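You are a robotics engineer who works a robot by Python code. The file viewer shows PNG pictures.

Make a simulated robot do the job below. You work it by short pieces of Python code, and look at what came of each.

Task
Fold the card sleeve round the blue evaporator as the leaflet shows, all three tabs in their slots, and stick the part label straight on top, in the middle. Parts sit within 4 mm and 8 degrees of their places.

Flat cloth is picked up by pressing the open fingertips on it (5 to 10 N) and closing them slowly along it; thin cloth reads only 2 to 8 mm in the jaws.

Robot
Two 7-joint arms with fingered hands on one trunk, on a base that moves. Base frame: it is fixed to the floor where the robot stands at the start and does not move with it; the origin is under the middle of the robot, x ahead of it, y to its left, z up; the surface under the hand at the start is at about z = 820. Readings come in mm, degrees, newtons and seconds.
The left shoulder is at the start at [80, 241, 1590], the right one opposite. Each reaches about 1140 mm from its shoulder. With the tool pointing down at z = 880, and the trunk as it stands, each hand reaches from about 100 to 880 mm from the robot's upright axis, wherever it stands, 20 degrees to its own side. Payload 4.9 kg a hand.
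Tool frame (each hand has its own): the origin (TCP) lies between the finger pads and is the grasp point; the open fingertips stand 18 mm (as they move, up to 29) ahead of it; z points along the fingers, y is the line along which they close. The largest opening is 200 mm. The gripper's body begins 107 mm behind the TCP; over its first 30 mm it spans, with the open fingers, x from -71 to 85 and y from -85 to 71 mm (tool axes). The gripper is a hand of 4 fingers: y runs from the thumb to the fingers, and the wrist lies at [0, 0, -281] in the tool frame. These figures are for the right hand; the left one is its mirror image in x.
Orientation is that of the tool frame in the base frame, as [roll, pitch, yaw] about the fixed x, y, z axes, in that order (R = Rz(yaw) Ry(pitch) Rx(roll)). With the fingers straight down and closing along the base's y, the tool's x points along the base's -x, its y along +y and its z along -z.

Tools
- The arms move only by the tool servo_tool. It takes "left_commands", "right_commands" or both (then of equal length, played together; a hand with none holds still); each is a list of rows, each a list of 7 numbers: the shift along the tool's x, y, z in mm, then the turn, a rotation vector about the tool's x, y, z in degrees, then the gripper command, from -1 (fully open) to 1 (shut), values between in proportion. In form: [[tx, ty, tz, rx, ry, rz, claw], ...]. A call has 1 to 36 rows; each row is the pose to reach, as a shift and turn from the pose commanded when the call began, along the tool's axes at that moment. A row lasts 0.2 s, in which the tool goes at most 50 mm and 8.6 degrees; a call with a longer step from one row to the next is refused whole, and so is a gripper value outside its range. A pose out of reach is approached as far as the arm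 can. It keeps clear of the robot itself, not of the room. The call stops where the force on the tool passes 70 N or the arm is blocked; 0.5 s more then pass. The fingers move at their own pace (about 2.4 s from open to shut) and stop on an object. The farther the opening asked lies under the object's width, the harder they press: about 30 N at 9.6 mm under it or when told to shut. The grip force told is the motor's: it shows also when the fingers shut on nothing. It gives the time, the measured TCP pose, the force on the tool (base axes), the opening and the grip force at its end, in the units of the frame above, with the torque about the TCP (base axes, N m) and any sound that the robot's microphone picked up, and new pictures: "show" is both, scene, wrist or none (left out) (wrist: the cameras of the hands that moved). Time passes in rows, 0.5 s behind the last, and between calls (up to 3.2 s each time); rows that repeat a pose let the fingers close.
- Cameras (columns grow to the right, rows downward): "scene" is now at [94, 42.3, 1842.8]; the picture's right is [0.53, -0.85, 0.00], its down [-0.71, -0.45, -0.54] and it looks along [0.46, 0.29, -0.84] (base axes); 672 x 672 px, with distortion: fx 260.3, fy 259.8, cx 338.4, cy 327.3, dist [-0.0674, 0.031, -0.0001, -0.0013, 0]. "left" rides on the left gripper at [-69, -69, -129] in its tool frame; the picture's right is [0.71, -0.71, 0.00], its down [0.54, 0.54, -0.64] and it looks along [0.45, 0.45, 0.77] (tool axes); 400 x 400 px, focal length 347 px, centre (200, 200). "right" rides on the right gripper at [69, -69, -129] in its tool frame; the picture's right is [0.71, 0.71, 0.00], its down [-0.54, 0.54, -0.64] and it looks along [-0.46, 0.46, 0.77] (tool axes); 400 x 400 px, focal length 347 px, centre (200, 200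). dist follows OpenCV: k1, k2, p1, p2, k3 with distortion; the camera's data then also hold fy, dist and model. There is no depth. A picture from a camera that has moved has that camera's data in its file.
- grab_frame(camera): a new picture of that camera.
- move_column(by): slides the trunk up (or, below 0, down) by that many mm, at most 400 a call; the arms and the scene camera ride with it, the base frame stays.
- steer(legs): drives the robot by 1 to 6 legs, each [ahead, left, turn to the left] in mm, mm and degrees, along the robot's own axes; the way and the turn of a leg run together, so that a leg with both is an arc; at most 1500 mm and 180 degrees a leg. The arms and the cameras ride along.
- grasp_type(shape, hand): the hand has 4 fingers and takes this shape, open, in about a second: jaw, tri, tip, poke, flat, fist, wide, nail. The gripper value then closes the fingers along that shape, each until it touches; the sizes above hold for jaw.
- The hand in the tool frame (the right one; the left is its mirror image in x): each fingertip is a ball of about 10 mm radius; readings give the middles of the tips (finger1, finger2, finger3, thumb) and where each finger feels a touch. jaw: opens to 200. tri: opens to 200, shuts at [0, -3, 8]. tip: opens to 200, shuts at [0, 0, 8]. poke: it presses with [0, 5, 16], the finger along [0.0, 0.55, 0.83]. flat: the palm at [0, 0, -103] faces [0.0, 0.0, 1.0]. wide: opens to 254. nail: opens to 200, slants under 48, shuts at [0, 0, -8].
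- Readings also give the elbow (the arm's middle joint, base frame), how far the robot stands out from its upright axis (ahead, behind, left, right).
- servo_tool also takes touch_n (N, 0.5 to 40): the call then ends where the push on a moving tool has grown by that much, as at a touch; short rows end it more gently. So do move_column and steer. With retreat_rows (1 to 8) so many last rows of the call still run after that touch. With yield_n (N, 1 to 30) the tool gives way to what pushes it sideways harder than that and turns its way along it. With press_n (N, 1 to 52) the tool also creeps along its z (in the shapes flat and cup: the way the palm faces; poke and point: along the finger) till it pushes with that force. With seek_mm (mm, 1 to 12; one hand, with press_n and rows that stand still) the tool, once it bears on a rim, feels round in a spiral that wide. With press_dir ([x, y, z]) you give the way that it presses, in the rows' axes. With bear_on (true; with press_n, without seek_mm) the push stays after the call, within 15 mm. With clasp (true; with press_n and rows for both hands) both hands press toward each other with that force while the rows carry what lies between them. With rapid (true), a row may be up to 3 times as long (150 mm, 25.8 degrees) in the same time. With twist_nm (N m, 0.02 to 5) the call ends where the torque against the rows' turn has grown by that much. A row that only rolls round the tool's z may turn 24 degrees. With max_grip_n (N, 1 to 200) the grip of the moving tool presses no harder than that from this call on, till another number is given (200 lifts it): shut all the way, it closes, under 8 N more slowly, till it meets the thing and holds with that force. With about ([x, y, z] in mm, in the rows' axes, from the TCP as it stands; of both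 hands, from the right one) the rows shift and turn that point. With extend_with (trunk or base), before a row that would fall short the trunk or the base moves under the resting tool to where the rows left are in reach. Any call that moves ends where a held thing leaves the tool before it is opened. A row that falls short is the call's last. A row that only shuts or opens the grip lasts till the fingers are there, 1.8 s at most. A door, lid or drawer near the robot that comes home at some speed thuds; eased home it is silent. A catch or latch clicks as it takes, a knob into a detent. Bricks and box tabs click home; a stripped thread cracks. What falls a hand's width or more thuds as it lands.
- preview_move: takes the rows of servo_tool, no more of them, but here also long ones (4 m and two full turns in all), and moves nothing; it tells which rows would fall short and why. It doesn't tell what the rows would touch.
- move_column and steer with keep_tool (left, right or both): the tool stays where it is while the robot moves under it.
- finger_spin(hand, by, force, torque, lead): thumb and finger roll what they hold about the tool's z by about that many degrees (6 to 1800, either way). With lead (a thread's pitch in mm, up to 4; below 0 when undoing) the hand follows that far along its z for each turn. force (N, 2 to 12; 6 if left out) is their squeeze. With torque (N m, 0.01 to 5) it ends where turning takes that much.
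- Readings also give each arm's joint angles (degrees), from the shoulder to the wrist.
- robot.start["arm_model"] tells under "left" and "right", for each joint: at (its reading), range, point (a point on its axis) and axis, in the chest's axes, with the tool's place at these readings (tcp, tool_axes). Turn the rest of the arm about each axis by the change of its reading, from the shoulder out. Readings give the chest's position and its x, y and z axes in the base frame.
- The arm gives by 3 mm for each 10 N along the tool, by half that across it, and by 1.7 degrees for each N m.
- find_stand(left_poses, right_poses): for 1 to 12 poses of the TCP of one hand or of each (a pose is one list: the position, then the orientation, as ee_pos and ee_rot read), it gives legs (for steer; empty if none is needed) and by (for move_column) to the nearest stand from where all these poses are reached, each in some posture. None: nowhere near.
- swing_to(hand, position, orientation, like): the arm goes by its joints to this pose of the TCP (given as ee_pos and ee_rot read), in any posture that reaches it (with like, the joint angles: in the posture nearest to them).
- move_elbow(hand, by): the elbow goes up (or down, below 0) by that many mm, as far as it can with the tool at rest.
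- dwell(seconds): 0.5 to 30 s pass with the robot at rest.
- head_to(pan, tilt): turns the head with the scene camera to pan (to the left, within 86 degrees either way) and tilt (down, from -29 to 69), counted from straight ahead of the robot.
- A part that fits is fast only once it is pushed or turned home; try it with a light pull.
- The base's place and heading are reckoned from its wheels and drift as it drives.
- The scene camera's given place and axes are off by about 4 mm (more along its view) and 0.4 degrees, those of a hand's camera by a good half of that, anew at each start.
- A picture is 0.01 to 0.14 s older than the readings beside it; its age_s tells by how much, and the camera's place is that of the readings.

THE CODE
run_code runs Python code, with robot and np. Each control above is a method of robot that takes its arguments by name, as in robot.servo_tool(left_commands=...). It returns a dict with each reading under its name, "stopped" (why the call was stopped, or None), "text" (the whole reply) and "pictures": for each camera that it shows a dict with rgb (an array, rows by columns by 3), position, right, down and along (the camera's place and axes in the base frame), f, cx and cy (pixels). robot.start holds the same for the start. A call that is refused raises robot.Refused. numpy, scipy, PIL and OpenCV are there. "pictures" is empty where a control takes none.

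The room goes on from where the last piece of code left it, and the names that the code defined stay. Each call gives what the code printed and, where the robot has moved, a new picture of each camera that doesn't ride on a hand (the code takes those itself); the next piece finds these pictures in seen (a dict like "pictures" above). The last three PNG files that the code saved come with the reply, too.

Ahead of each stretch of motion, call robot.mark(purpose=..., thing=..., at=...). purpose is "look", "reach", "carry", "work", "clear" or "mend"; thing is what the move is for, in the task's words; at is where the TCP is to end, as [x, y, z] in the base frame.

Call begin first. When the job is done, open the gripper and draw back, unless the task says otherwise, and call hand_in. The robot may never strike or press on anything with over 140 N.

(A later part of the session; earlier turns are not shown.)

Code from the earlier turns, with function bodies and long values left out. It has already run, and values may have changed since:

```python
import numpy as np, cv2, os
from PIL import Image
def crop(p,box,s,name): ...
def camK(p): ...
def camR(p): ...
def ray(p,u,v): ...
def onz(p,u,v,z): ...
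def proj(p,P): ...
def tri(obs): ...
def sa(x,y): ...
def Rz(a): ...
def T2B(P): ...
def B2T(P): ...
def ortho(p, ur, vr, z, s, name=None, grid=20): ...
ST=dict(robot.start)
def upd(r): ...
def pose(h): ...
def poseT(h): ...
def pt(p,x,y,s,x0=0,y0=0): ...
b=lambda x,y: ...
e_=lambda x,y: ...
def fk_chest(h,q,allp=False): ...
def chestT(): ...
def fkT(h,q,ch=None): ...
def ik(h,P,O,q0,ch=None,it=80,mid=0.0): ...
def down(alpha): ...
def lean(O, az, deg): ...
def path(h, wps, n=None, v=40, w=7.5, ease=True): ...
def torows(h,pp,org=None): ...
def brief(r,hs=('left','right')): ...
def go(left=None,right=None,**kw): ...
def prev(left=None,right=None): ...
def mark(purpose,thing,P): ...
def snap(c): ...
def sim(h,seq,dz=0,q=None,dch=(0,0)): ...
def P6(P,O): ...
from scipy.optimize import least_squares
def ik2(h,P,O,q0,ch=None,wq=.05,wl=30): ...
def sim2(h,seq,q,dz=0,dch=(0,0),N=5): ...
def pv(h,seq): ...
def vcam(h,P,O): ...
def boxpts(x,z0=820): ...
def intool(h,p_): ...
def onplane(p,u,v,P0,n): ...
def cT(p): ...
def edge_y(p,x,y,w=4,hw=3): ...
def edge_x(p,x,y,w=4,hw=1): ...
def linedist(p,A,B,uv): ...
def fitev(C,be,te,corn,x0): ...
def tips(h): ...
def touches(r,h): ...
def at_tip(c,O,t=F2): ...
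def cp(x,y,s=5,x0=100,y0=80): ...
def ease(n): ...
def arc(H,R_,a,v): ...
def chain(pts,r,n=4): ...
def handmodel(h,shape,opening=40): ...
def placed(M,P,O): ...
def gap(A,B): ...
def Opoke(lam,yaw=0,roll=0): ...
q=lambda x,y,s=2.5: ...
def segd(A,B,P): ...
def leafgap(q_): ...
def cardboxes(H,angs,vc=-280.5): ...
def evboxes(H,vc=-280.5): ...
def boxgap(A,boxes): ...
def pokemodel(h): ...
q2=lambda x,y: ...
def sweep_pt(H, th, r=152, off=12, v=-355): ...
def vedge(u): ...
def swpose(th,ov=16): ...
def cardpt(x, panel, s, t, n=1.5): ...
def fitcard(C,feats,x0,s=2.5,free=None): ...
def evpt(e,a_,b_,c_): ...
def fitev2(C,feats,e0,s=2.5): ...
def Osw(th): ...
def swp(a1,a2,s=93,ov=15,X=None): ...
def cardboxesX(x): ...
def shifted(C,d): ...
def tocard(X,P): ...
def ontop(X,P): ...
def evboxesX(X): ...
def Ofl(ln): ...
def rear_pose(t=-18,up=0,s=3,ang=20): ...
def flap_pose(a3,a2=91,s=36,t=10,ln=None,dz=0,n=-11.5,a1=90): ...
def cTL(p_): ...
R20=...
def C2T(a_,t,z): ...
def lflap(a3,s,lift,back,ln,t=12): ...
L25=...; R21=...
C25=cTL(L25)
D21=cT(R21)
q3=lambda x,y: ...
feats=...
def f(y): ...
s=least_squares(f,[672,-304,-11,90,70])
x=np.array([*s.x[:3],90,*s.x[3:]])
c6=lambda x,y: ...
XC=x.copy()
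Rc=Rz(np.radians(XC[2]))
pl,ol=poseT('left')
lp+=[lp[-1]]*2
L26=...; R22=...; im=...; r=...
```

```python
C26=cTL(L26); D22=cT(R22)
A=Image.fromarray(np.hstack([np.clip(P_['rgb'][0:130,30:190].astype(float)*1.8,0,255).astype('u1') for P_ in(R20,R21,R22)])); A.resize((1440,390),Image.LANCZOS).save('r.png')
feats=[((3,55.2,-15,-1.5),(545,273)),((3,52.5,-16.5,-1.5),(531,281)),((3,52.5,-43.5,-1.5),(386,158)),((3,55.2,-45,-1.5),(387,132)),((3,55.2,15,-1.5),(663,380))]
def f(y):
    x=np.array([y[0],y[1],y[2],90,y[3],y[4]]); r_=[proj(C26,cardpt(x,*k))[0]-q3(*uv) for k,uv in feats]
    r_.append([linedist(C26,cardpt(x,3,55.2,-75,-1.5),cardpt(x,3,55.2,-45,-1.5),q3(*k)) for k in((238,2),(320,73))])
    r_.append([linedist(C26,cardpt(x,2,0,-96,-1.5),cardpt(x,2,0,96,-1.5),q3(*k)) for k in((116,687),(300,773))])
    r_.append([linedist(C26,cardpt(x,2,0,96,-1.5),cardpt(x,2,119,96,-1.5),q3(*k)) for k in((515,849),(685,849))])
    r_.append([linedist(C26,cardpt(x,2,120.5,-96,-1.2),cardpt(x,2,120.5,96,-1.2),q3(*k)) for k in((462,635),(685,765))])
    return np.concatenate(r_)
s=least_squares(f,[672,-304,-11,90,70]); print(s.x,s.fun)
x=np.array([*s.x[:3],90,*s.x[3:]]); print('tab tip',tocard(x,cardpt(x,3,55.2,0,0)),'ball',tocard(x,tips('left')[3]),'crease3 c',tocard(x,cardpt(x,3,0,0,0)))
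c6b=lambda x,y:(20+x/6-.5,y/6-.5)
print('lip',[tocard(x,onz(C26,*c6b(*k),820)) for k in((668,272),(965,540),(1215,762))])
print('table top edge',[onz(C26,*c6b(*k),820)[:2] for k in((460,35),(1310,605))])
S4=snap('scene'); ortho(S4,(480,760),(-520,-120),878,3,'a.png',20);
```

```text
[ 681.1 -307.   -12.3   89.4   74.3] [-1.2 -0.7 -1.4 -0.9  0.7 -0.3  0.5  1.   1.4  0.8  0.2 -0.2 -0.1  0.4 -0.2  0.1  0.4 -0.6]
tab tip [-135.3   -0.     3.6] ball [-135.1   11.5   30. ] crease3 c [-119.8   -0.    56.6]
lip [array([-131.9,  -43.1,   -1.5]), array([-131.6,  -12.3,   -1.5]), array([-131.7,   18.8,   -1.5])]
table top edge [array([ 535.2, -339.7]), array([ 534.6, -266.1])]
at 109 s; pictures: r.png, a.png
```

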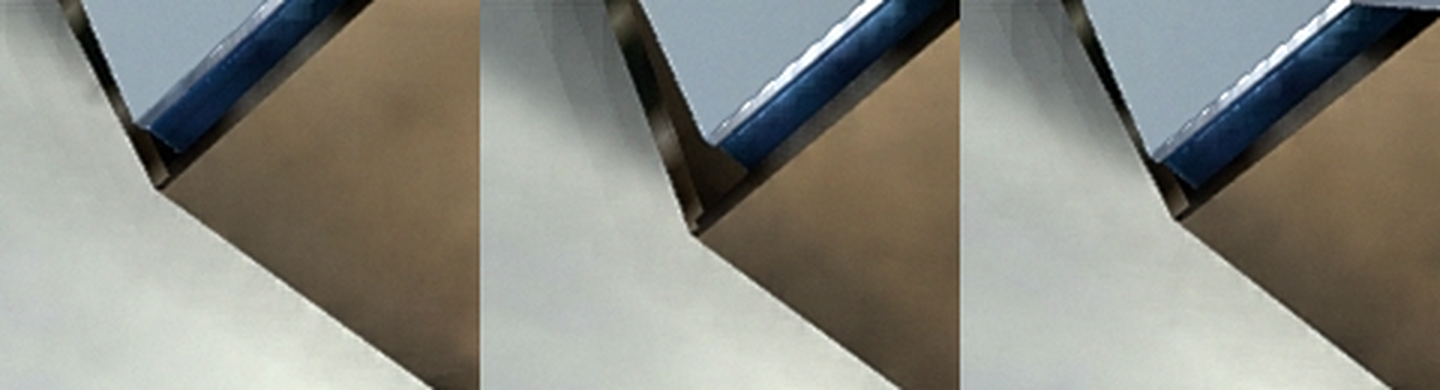

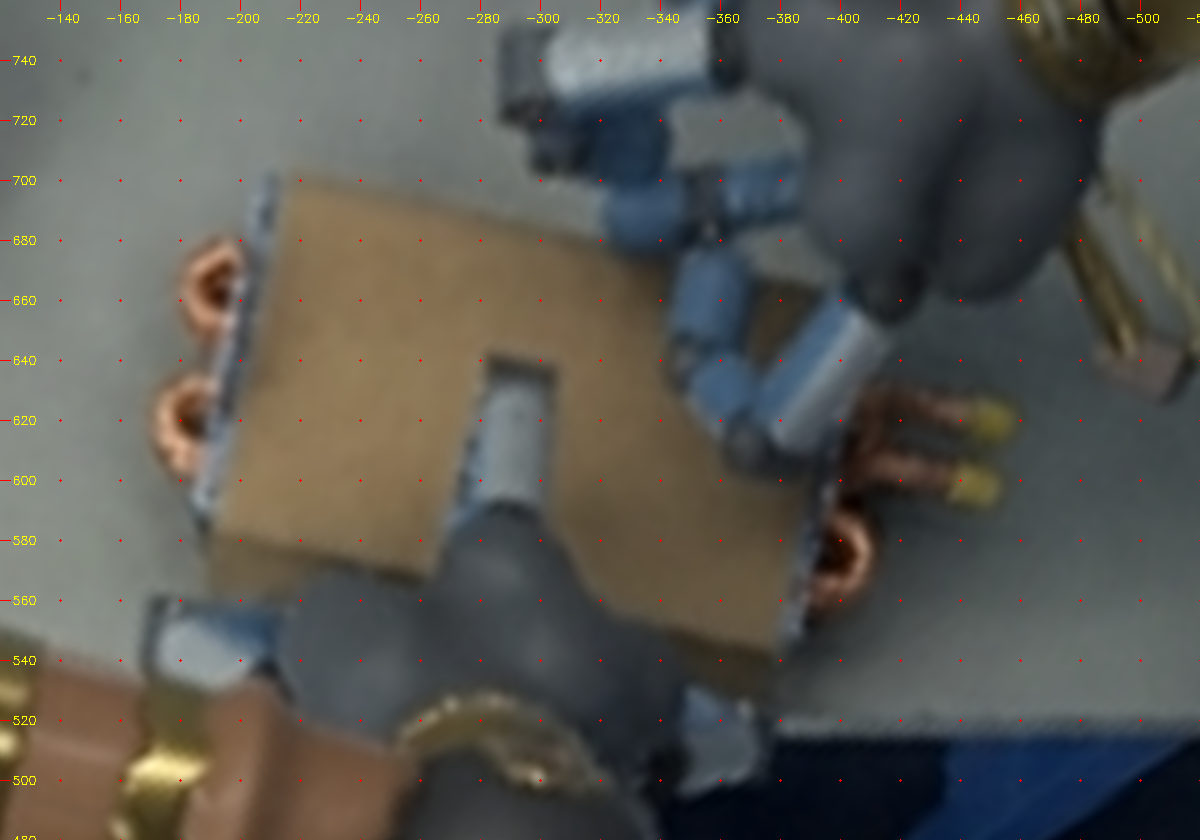

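```python
XC=x.copy(); Rc=Rz(np.radians(XC[2])); pl,ol=poseT('left'); pr,orr=poseT('right')
lp=[(pl+Rc@np.array([a_,0,b_]),ol,.6) for a_,b_ in((-1,-1),(-2.3,-3.5),(-3.5,-6),(-4.4,-8),(-4.9,-8.5))]; lp+=[lp[-1]]*2
rp=[(pr+Rc@np.array([a_,0,0]),orr,.6) for a_ in(1,3,5,6.7,7.4)]
mark('mend','card sleeve',lp[-1][0])
r=go(left=lp,right=rp,show='wrist'); print(touches(r,'left'),tips('left')[3],ST['left_fingertips'][3],B2T(r['left_mean force']),B2T(r['right_mean force']))
L27=r['pictures']['left']; R23=r['pictures']['right']
def bright(P_,box,s,name,g=2):
    im=Image.fromarray(P_['rgb']).crop(box); im=np.array(im.resize((int(im.width*s),int(im.height*s)),Image.BICUBIC)).astype(float); Image.fromarray(np.clip(im*g,0,255).astype('u1')).save(name)
crop(L27,(0,0,400,400),3,'l.png'); bright(L27,(20,0,240,160),6,'a.png'); bright(R23,(30,0,230,150),4,'r.png',1.8)
```

```text
t 110.6 stopped: None {}
  left P [ 546.6 -267.6  851.1] z [0.447, 0.01, -0.894] y [0.88, -0.183, 0.438] F [-5.6  1.2  2.1] M [-0.02, 0.04, -0.02] open 0.0 grip 0.1 q [42.9, 40.0, -145.6, 111.9, -4.0, -86.1, 97.5]
  right P [ 688.5 -329.1  888.4] z [-0.004, 0.585, -0.811] y [-0.014, 0.811, 0.585] F [ 6.3 -1.7 -0.7] M [-0.02, -0.11, -0.07] open 0.1 grip 0.0 q [-12.8, -8.5, 7.1, 100.8, 36.7, -88.5, -84.4]
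   > left_touch: [-, -, -, [-1.5, 7.9, 12.3]]
   > right_touch: [-, -, -, [5.5, -0.8, 17.4]]
   > left joints allow a turn about the tool's z of: [300.0, -80.0]
   > right joints allow a turn about the tool's z of: [260.0, -90.0]
[None, None, None, (array([-1.5,  7.9, 12.3]), array([ 558.9, -270.4,  843.4]))] [ 553.1 -268.1  847.3] [0.2, 4.1, 6.3] [-7.9  3.1  2.3] [ 7.1 -2.7 -0.3]
at 111 s; pictures: scene, l.png, a.png, r.png
```

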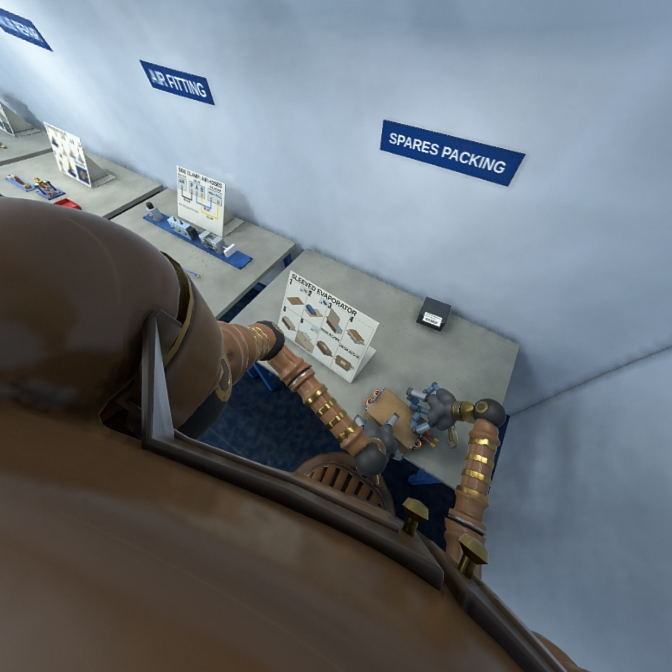

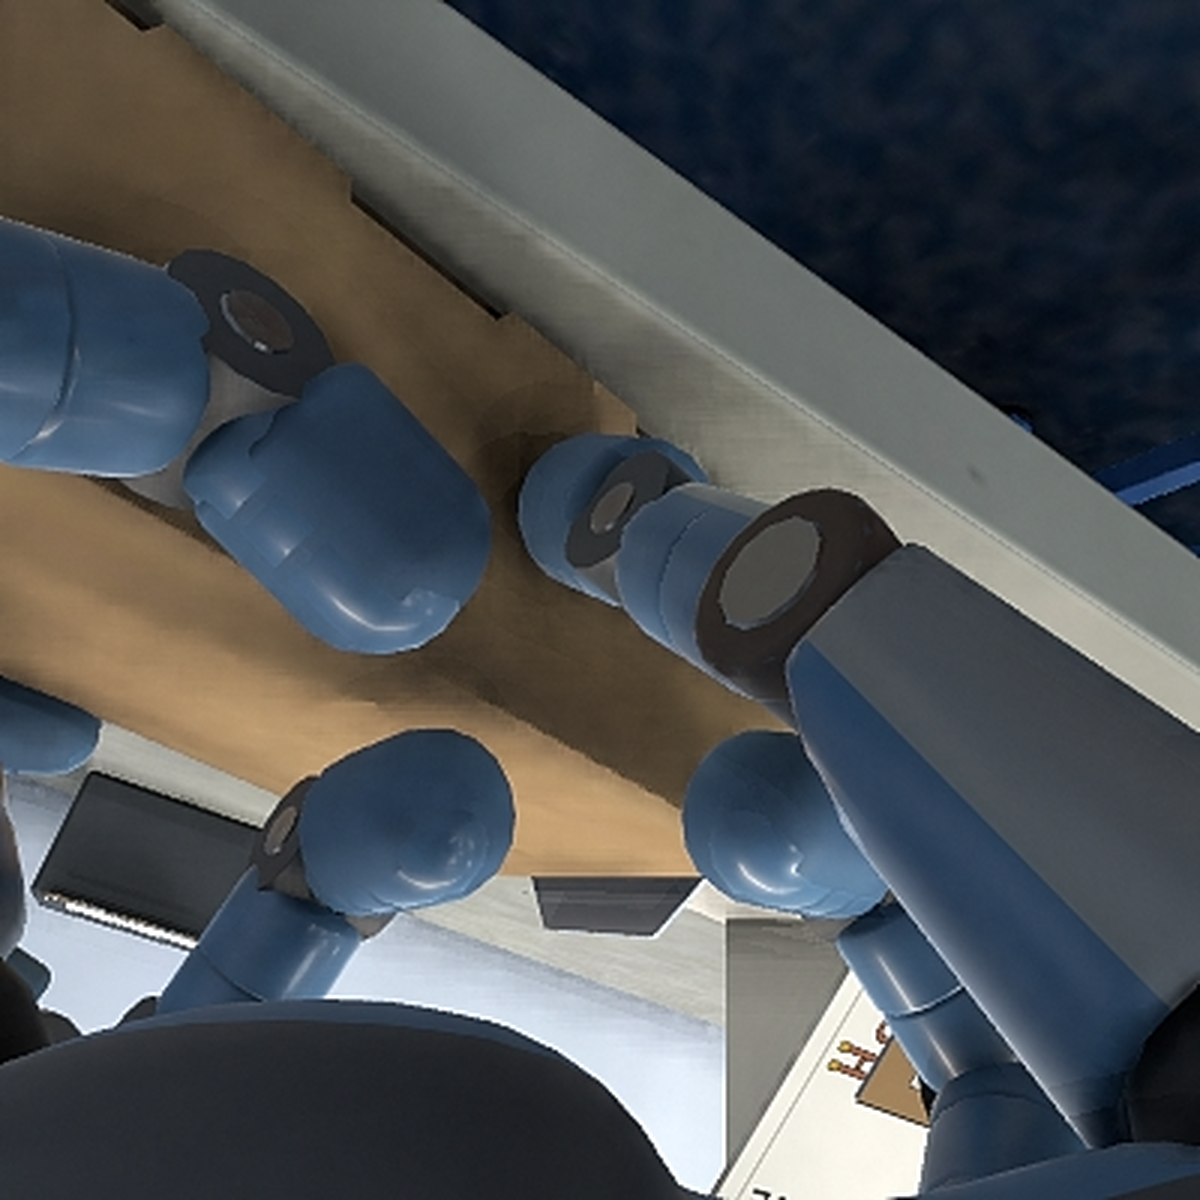

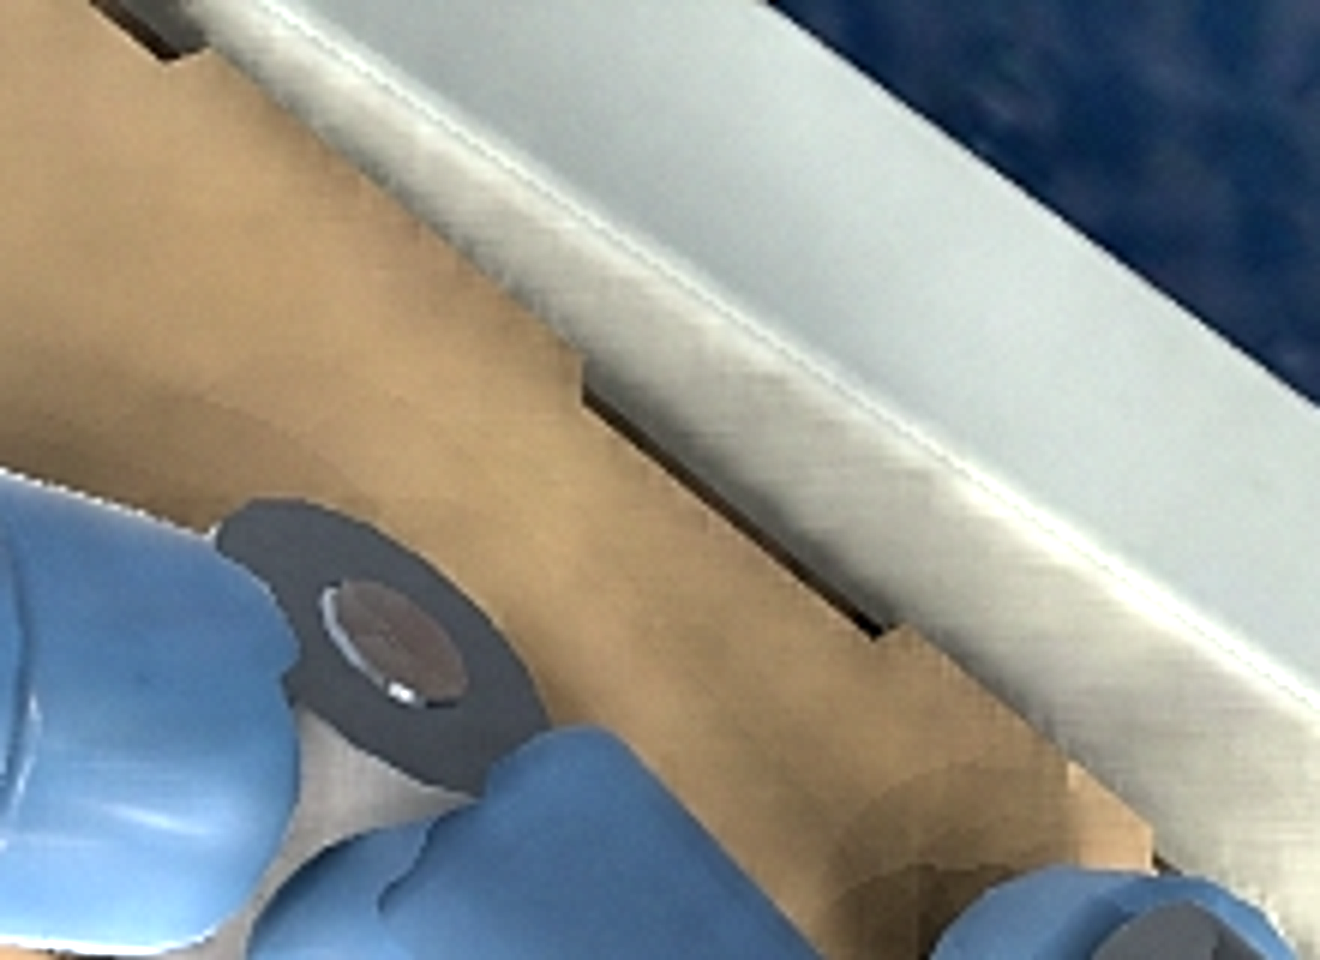

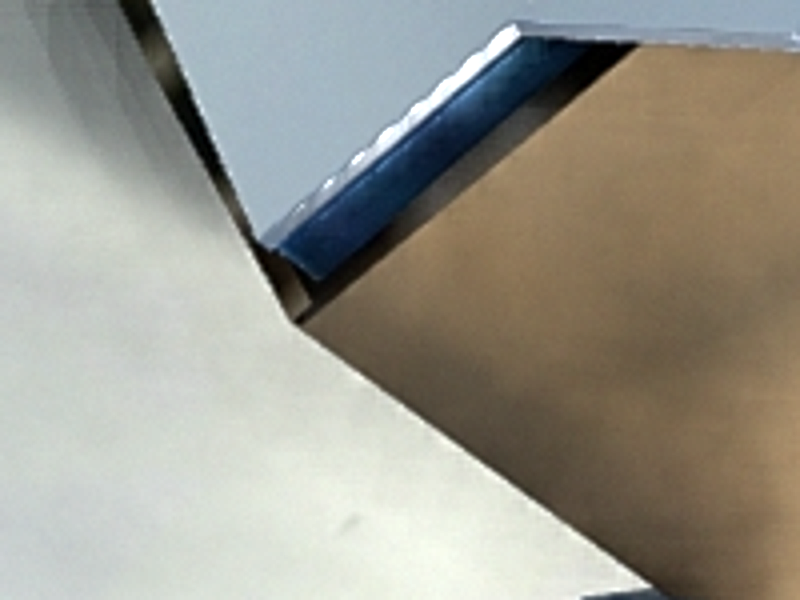

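```python
pl,ol=poseT('left')
lp=[(pl+Rc@np.array([-1.,0,0]),ol,-1)]*4
r=go(left=lp,show='wrist'); brief(r,['right']); print(touches(r,'left'),tips('left')[3],ST['left_fingertips'],B2T(r['left_mean force']),B2T(r['right_mean force']))
L28=r['pictures']['left']; R24=snap('right')
crop(L28,(0,0,400,400),3,'l.png'); bright(L28,(20,0,240,160),6,'a.png'); bright(R24,(30,0,230,150),4,'r.png',1.8)
```

```text
t 116.4 stopped: None {}
  left P [ 546.5 -267.8  848.8] z [0.447, 0.01, -0.894] y [0.88, -0.183, 0.438] F [-3.5  1.1 -0.1] M [-0.01, 0.04, 0.01] open 0.0 grip 0.1 q [43.0, 39.9, -145.6, 111.7, -4.0, -86.0, 97.5]
   > left_touch: [-, -, -, [-1.6, 5.7, 12.4]]
   > right_touch: [-, -, -, [6.0, -1.8, 18.8]]
   > left joints allow a turn about the tool's z of: [300.0, -80.0]
t 116.4 stopped: None {}
  right P [ 688.6 -329.7  888.6] z [-0.009, 0.589, -0.808] y [-0.013, 0.808, 0.589] F [ 4.7 -0.9  1.4] M [-0.04, -0.07, 0.01] open 0.1 grip 0.1 q [-12.8, -8.5, 7.1, 100.8, 36.8, -88.6, -84.3]
   > left_touch: [-, -, -, [-1.6, 5.7, 12.4]]
   > right_touch: [-, -, -, [6.0, -1.8, 18.8]]
   > left joints allow a turn about the tool's z of: [300.0, -80.0]
[None, None, None, (array([-1.6,  5.7, 12.4]), array([ 556.8, -270.3,  840.1]))] [ 549.6 -267.5  841.3] [[-34.2, 0.6, -38.9], [0.5, 34.0, -38.4], [34.2, 0.2, -38.5], [0.1, -0.6, 8.1]] [-4.   1.2 -0.1] [ 4.7 -1.4  1.9]
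at 116 s; pictures: scene, l.png, a.png, r.png
```

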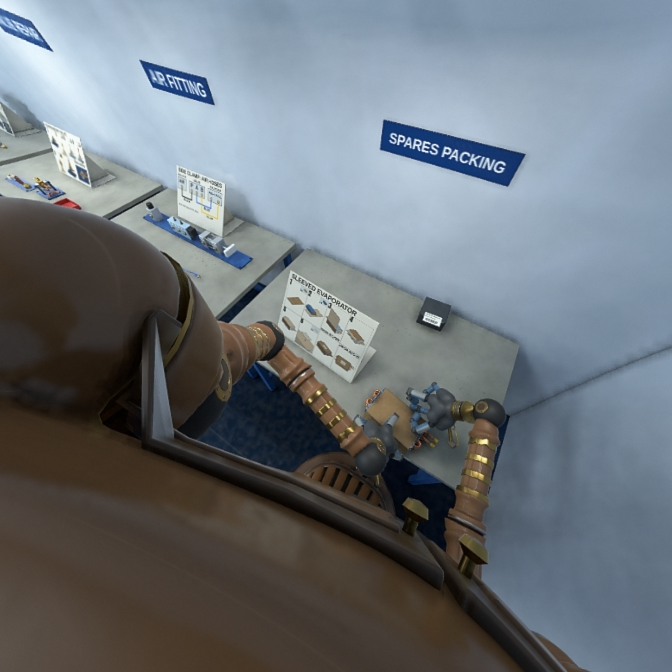

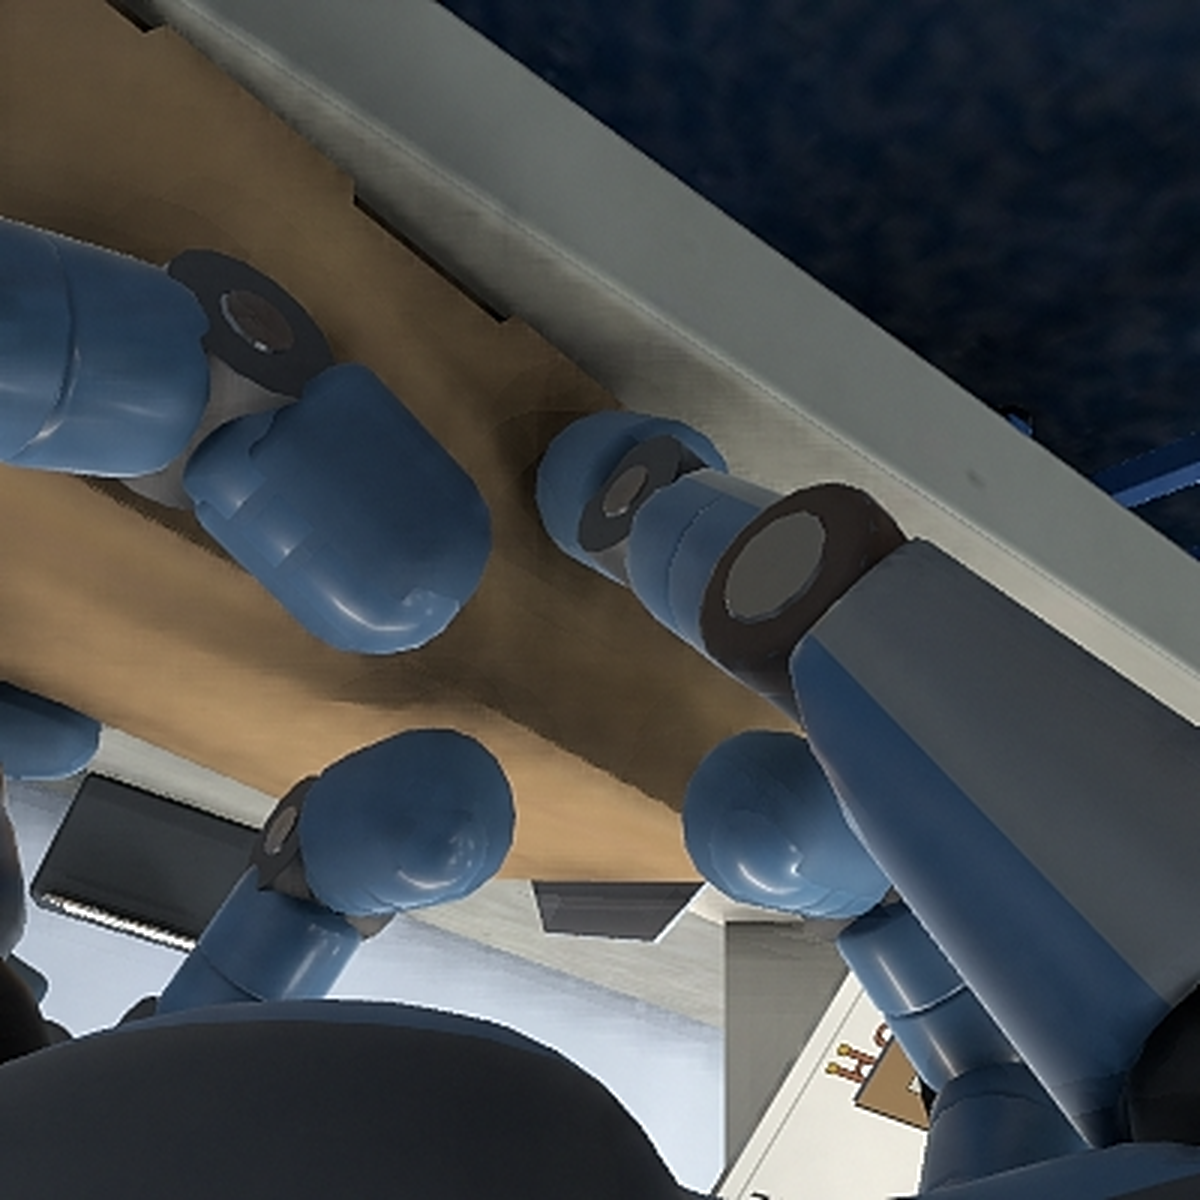

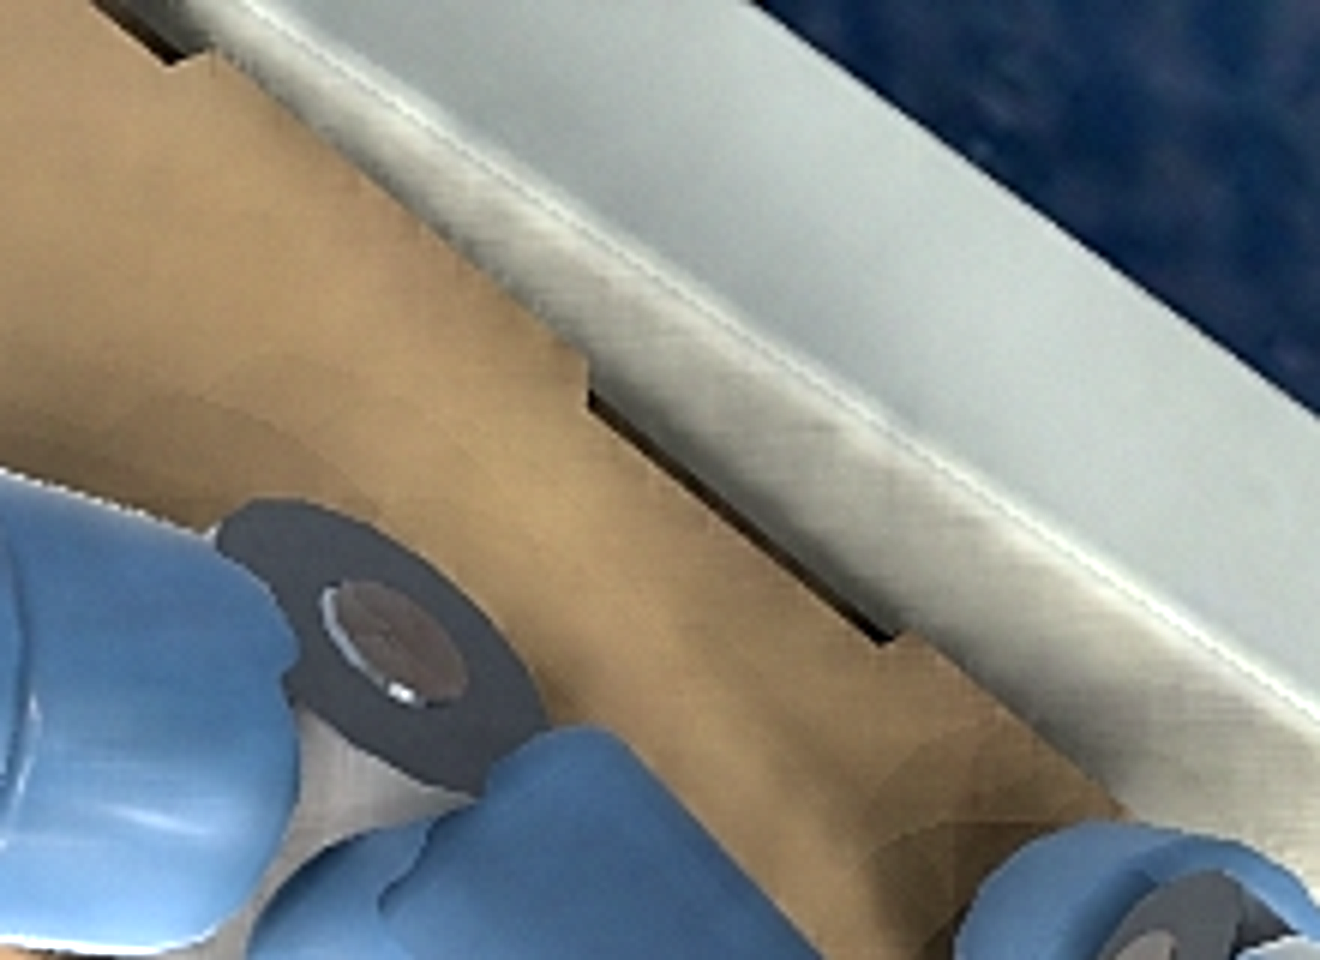

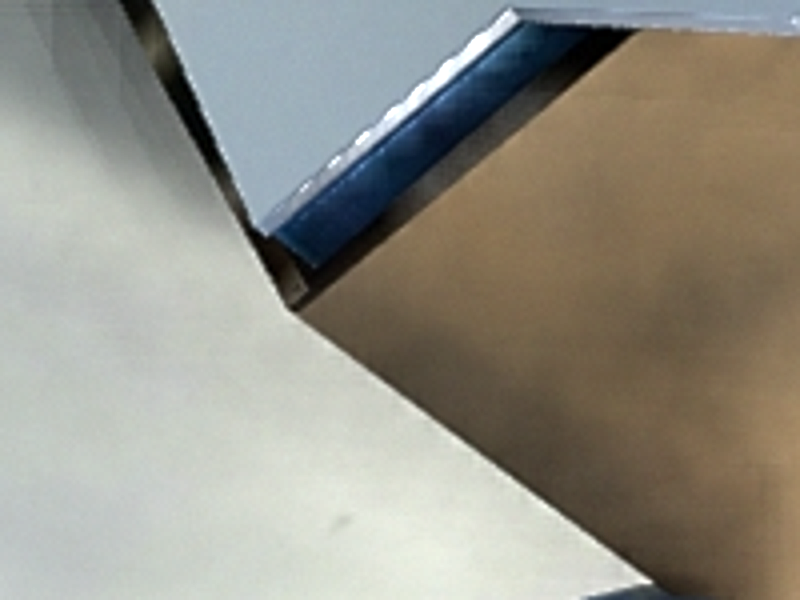

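```python
pl,ol=poseT('left'); pr,orr=poseT('right')
lp=[(pl+Rc@np.array([a_,0,b_]),ol,-1) for a_,b_ in((0,0),(0,.5),(0,2),(.3,4.5),(.6,7),(1,9),(1,10))]; lp+=[lp[-1]]*2
rp=[(pr+Rc@np.array([a_,0,0]),orr,-1) for a_ in(1.2,2.4,3)]
mark('work','card sleeve',lp[-1][0])
r=go(left=lp,right=rp,show='wrist'); print(touches(r,'left'),tips('left')[3],ST['left_fingertips'][3],ST['right_fingertips'][3],B2T(r['left_mean force']),B2T(r['right_mean force']))
L29=r['pictures']['left']; R25=r['pictures']['right']
crop(L29,(0,0,400,400),3,'l.png'); bright(L29,(20,0,240,160),6,'a.png'); bright(R25,(30,0,230,150),4,'r.png',1.8)
```

```text
t 118.7 stopped: None {}
  left P [ 547.9 -268.1  859.7] z [0.449, 0.01, -0.894] y [0.879, -0.183, 0.44] F [-3.6  0.6  0.2] M [0.01, 0.04, -0.01] open 0.0 grip 0.2 q [43.1, 40.3, -145.3, 113.1, -3.7, -87.0, 97.1]
  right P [ 689.7 -329.5  889.7] z [-0.011, 0.588, -0.809] y [-0.012, 0.809, 0.588] F [2.8 0.2 1.8] M [-0.0, -0.05, 0.0] open 0.1 grip 0.1 q [-12.7, -8.2, 7.2, 100.5, 36.8, -88.7, -84.5]
   > left_touch: [-, -, -, [-1.0, 5.3, 13.0]]
   > right_touch: [-, -, -, [6.2, -1.1, 16.6]]
   > left joints allow a turn about the tool's z of: [300.0, -80.0]
   > right joints allow a turn about the tool's z of: [260.0, -90.0]
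[None, None, None, (array([-1. ,  5.3, 13. ]), array([ 558.2, -269.9,  850.3]))] [ 551.  -267.8  852.2] [0.1, -0.6, 8.1] [0.0, 0.5, 7.5] [-2.3  0.6 -0.4] [ 3.3 -0.5  1.2]
at 119 s; pictures: scene, l.png, a.png, r.png
```

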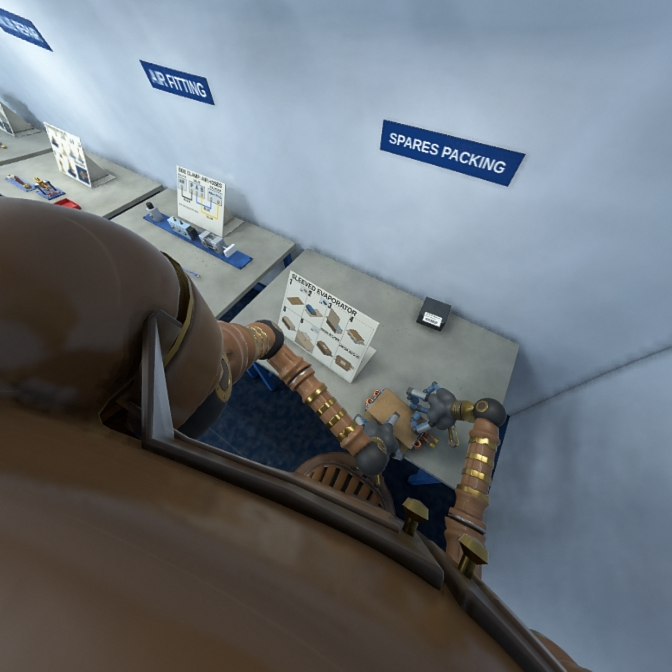

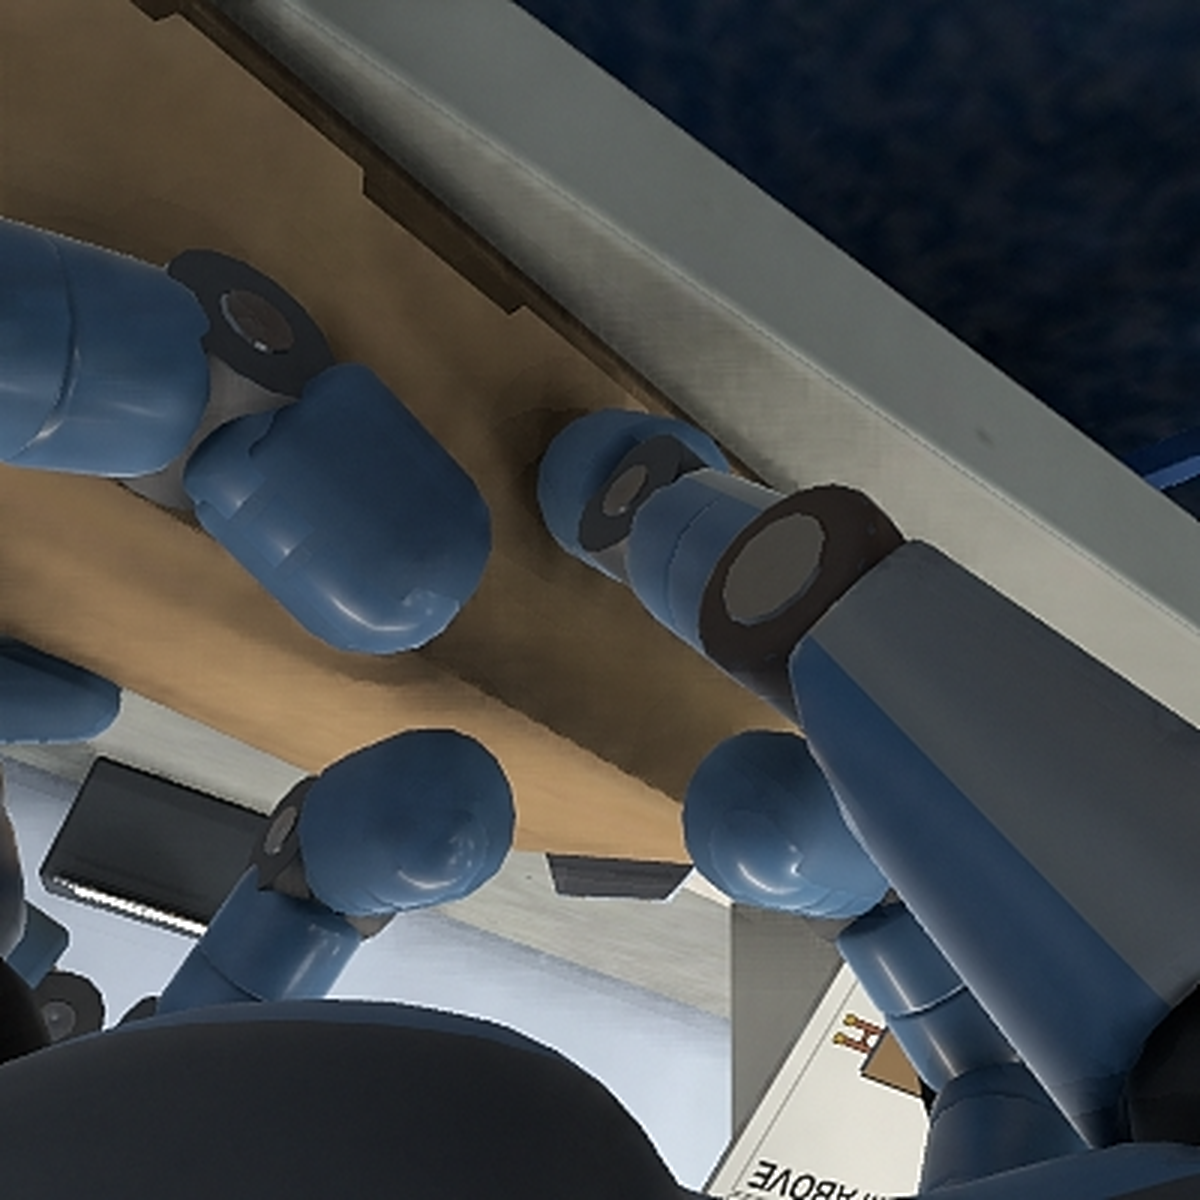

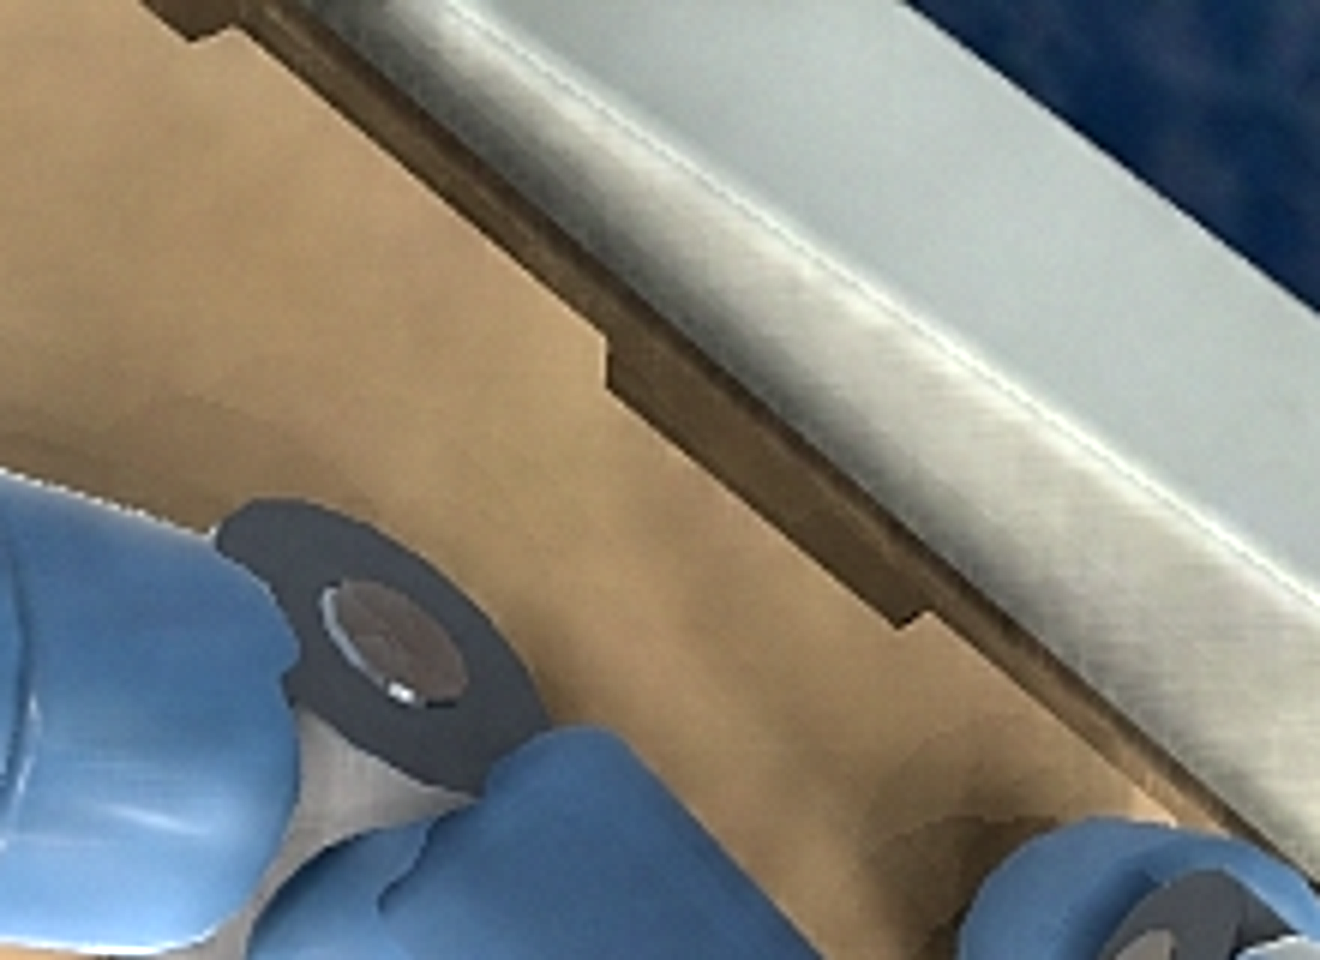

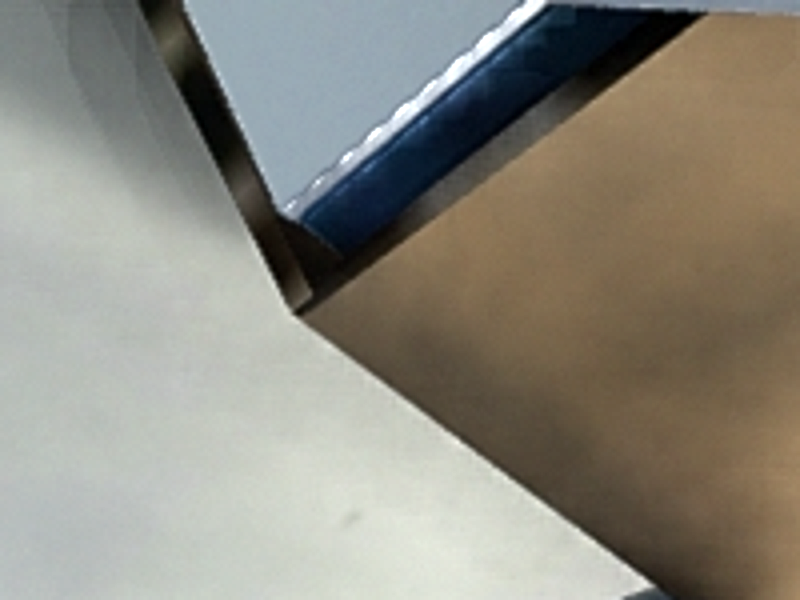

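```python
C29=cTL(L29)
def fitflap(C,feats,tabline,rear,left,cr3,lip,x0):
    def f(y):
        x=np.array([y[0],y[1],y[2],90,y[3],y[4]]); r_=[proj(C,cardpt(x,*k))[0]-uv for k,uv in feats]
        r_.append([linedist(C,cardpt(x,2,0,-96,-1.5),cardpt(x,2,0,96,-1.5),q3(*k)) for k in rear])
        r_.append([linedist(C,cardpt(x,2,0,96,-1.5),cardpt(x,2,119,96,-1.5),q3(*k)) for k in left])
        r_.append([linedist(C,cardpt(x,2,120.5,-96,-1.2),cardpt(x,2,120.5,96,-1.2),q3(*k)) for k in cr3])
        return np.concatenate(r_)
    s=least_squares(f,x0); x=np.array([*s.x[:3],90,*s.x[3:]]); print(s.x,np.abs(s.fun).max().round(1))
    print('tab tip',tocard(x,cardpt(x,3,55.2,0,0)),'ball',tocard(x,tips('left')[3]),'crease3',tocard(x,cardpt(x,3,0,0,0)))
    for z in(820,822.2): print('lip',z,[tocard(x,onz(C,*k,z))[:2] for k in lip])
    return x
feats=[((3,55.2,-15,-1.5),c6b(930,613)),((3,52.5,-16.5,-1.5),c6b(898,631)),((3,52.5,-43.5,-1.5),c6b(604,388)),((3,55.2,-45,-1.5),c6b(604,335)),((3,55.2,-75,-1.5),c6b(240,31)),((3,52.5,-76.5,-1.5),c6b(192,45))]
x=fitflap(C29,feats,None,((122,690),(300,777)),((518,851),(685,863)),((470,682),(680,801)),[c6b(310,10),c6b(760,400),c6b(1280,850)],[686,-307,-12,86,75])
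```

```text
[ 688.7 -305.6  -11.6   87.5   73. ] 2.3
tab tip [-138.1    0.     8.7] ball [-142.5    9.3   30.7] crease3 [-119.7    0.    60.7]
lip 820 [array([-134.4,  -72.1]), array([-134.3,  -32.3]), array([-134.2,   31. ])]
lip 822.2 [array([-136.6,  -72.1]), array([-136.6,  -33. ]), array([-136.5,   29.2])]
at 119 s; pictures: none, as the robot has not moved
```

```python
XC=x.copy(); Rc=Rz(np.radians(XC[2])); pl,ol=poseT('left')
lp=[(pl+Rc@np.array([a_,0,b_]),ol,-1) for a_,b_ in((1,.3),(3,.7),(5.5,1),(8,1),(10.5,1),(12,1),(12.7,1))]; lp+=[lp[-1]]*2
mark('work','card sleeve',lp[-1][0])
r=go(left=lp,show='wrist',touch_n=6); brief(r,['right']); print(touches(r,'left'),tips('left')[3],ST['left_fingertips'][3],B2T(r.get('left_mean force',[0,0,0])),B2T(r.get('right_mean force',[0,0,0])))
L30=r['pictures']['left']; R26=snap('right')
crop(L30,(0,0,400,400),3,'l.png'); bright(L30,(20,0,240,160),6,'a.png',2.3); bright(R26,(30,0,230,150),4,'r.png',1.8)
```

```text
t 120.6 stopped: None {}
  left P [ 559.1 -269.7  861.4] z [0.447, 0.01, -0.894] y [0.88, -0.183, 0.438] F [-4.6  1.   0.4] M [0.04, 0.05, 0.0] open 0.0 grip 0.1 q [42.9, 40.5, -143.7, 112.8, -2.9, -86.5, 95.9]
   > left_touch: [-, -, -, [0.3, 7.3, 11.4]]
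   > right_touch: [-, -, -, [6.3, -1.0, 18.7]]
   > left joints allow a turn about the tool's z of: [300.0, -80.0]
t 120.6 stopped: None {}
  right P [ 690.1 -329.3  890. ] z [-0.007, 0.589, -0.808] y [-0.012, 0.808, 0.589] F [ 4.3 -0.1  2.3] M [-0.01, -0.05, -0.04] open 0.1 grip 0.0 q [-12.7, -8.2, 7.2, 100.5, 36.8, -88.7, -84.5]
   > left_touch: [-, -, -, [0.3, 7.3, 11.4]]
   > right_touch: [-, -, -, [6.3, -1.0, 18.7]]
   > left joints allow a turn about the tool's z of: [300.0, -80.0]
[None, None, None, (array([ 0.3,  7.3, 11.4]), array([ 570.6, -270.7,  854.4]))] [ 562.2 -269.4  853.9] [0.1, -0.6, 8.1] [-4.4  0.9 -0.2] [ 4.  -0.5  1.5]
at 121 s; pictures: scene, l.png, a.png, r.png
```

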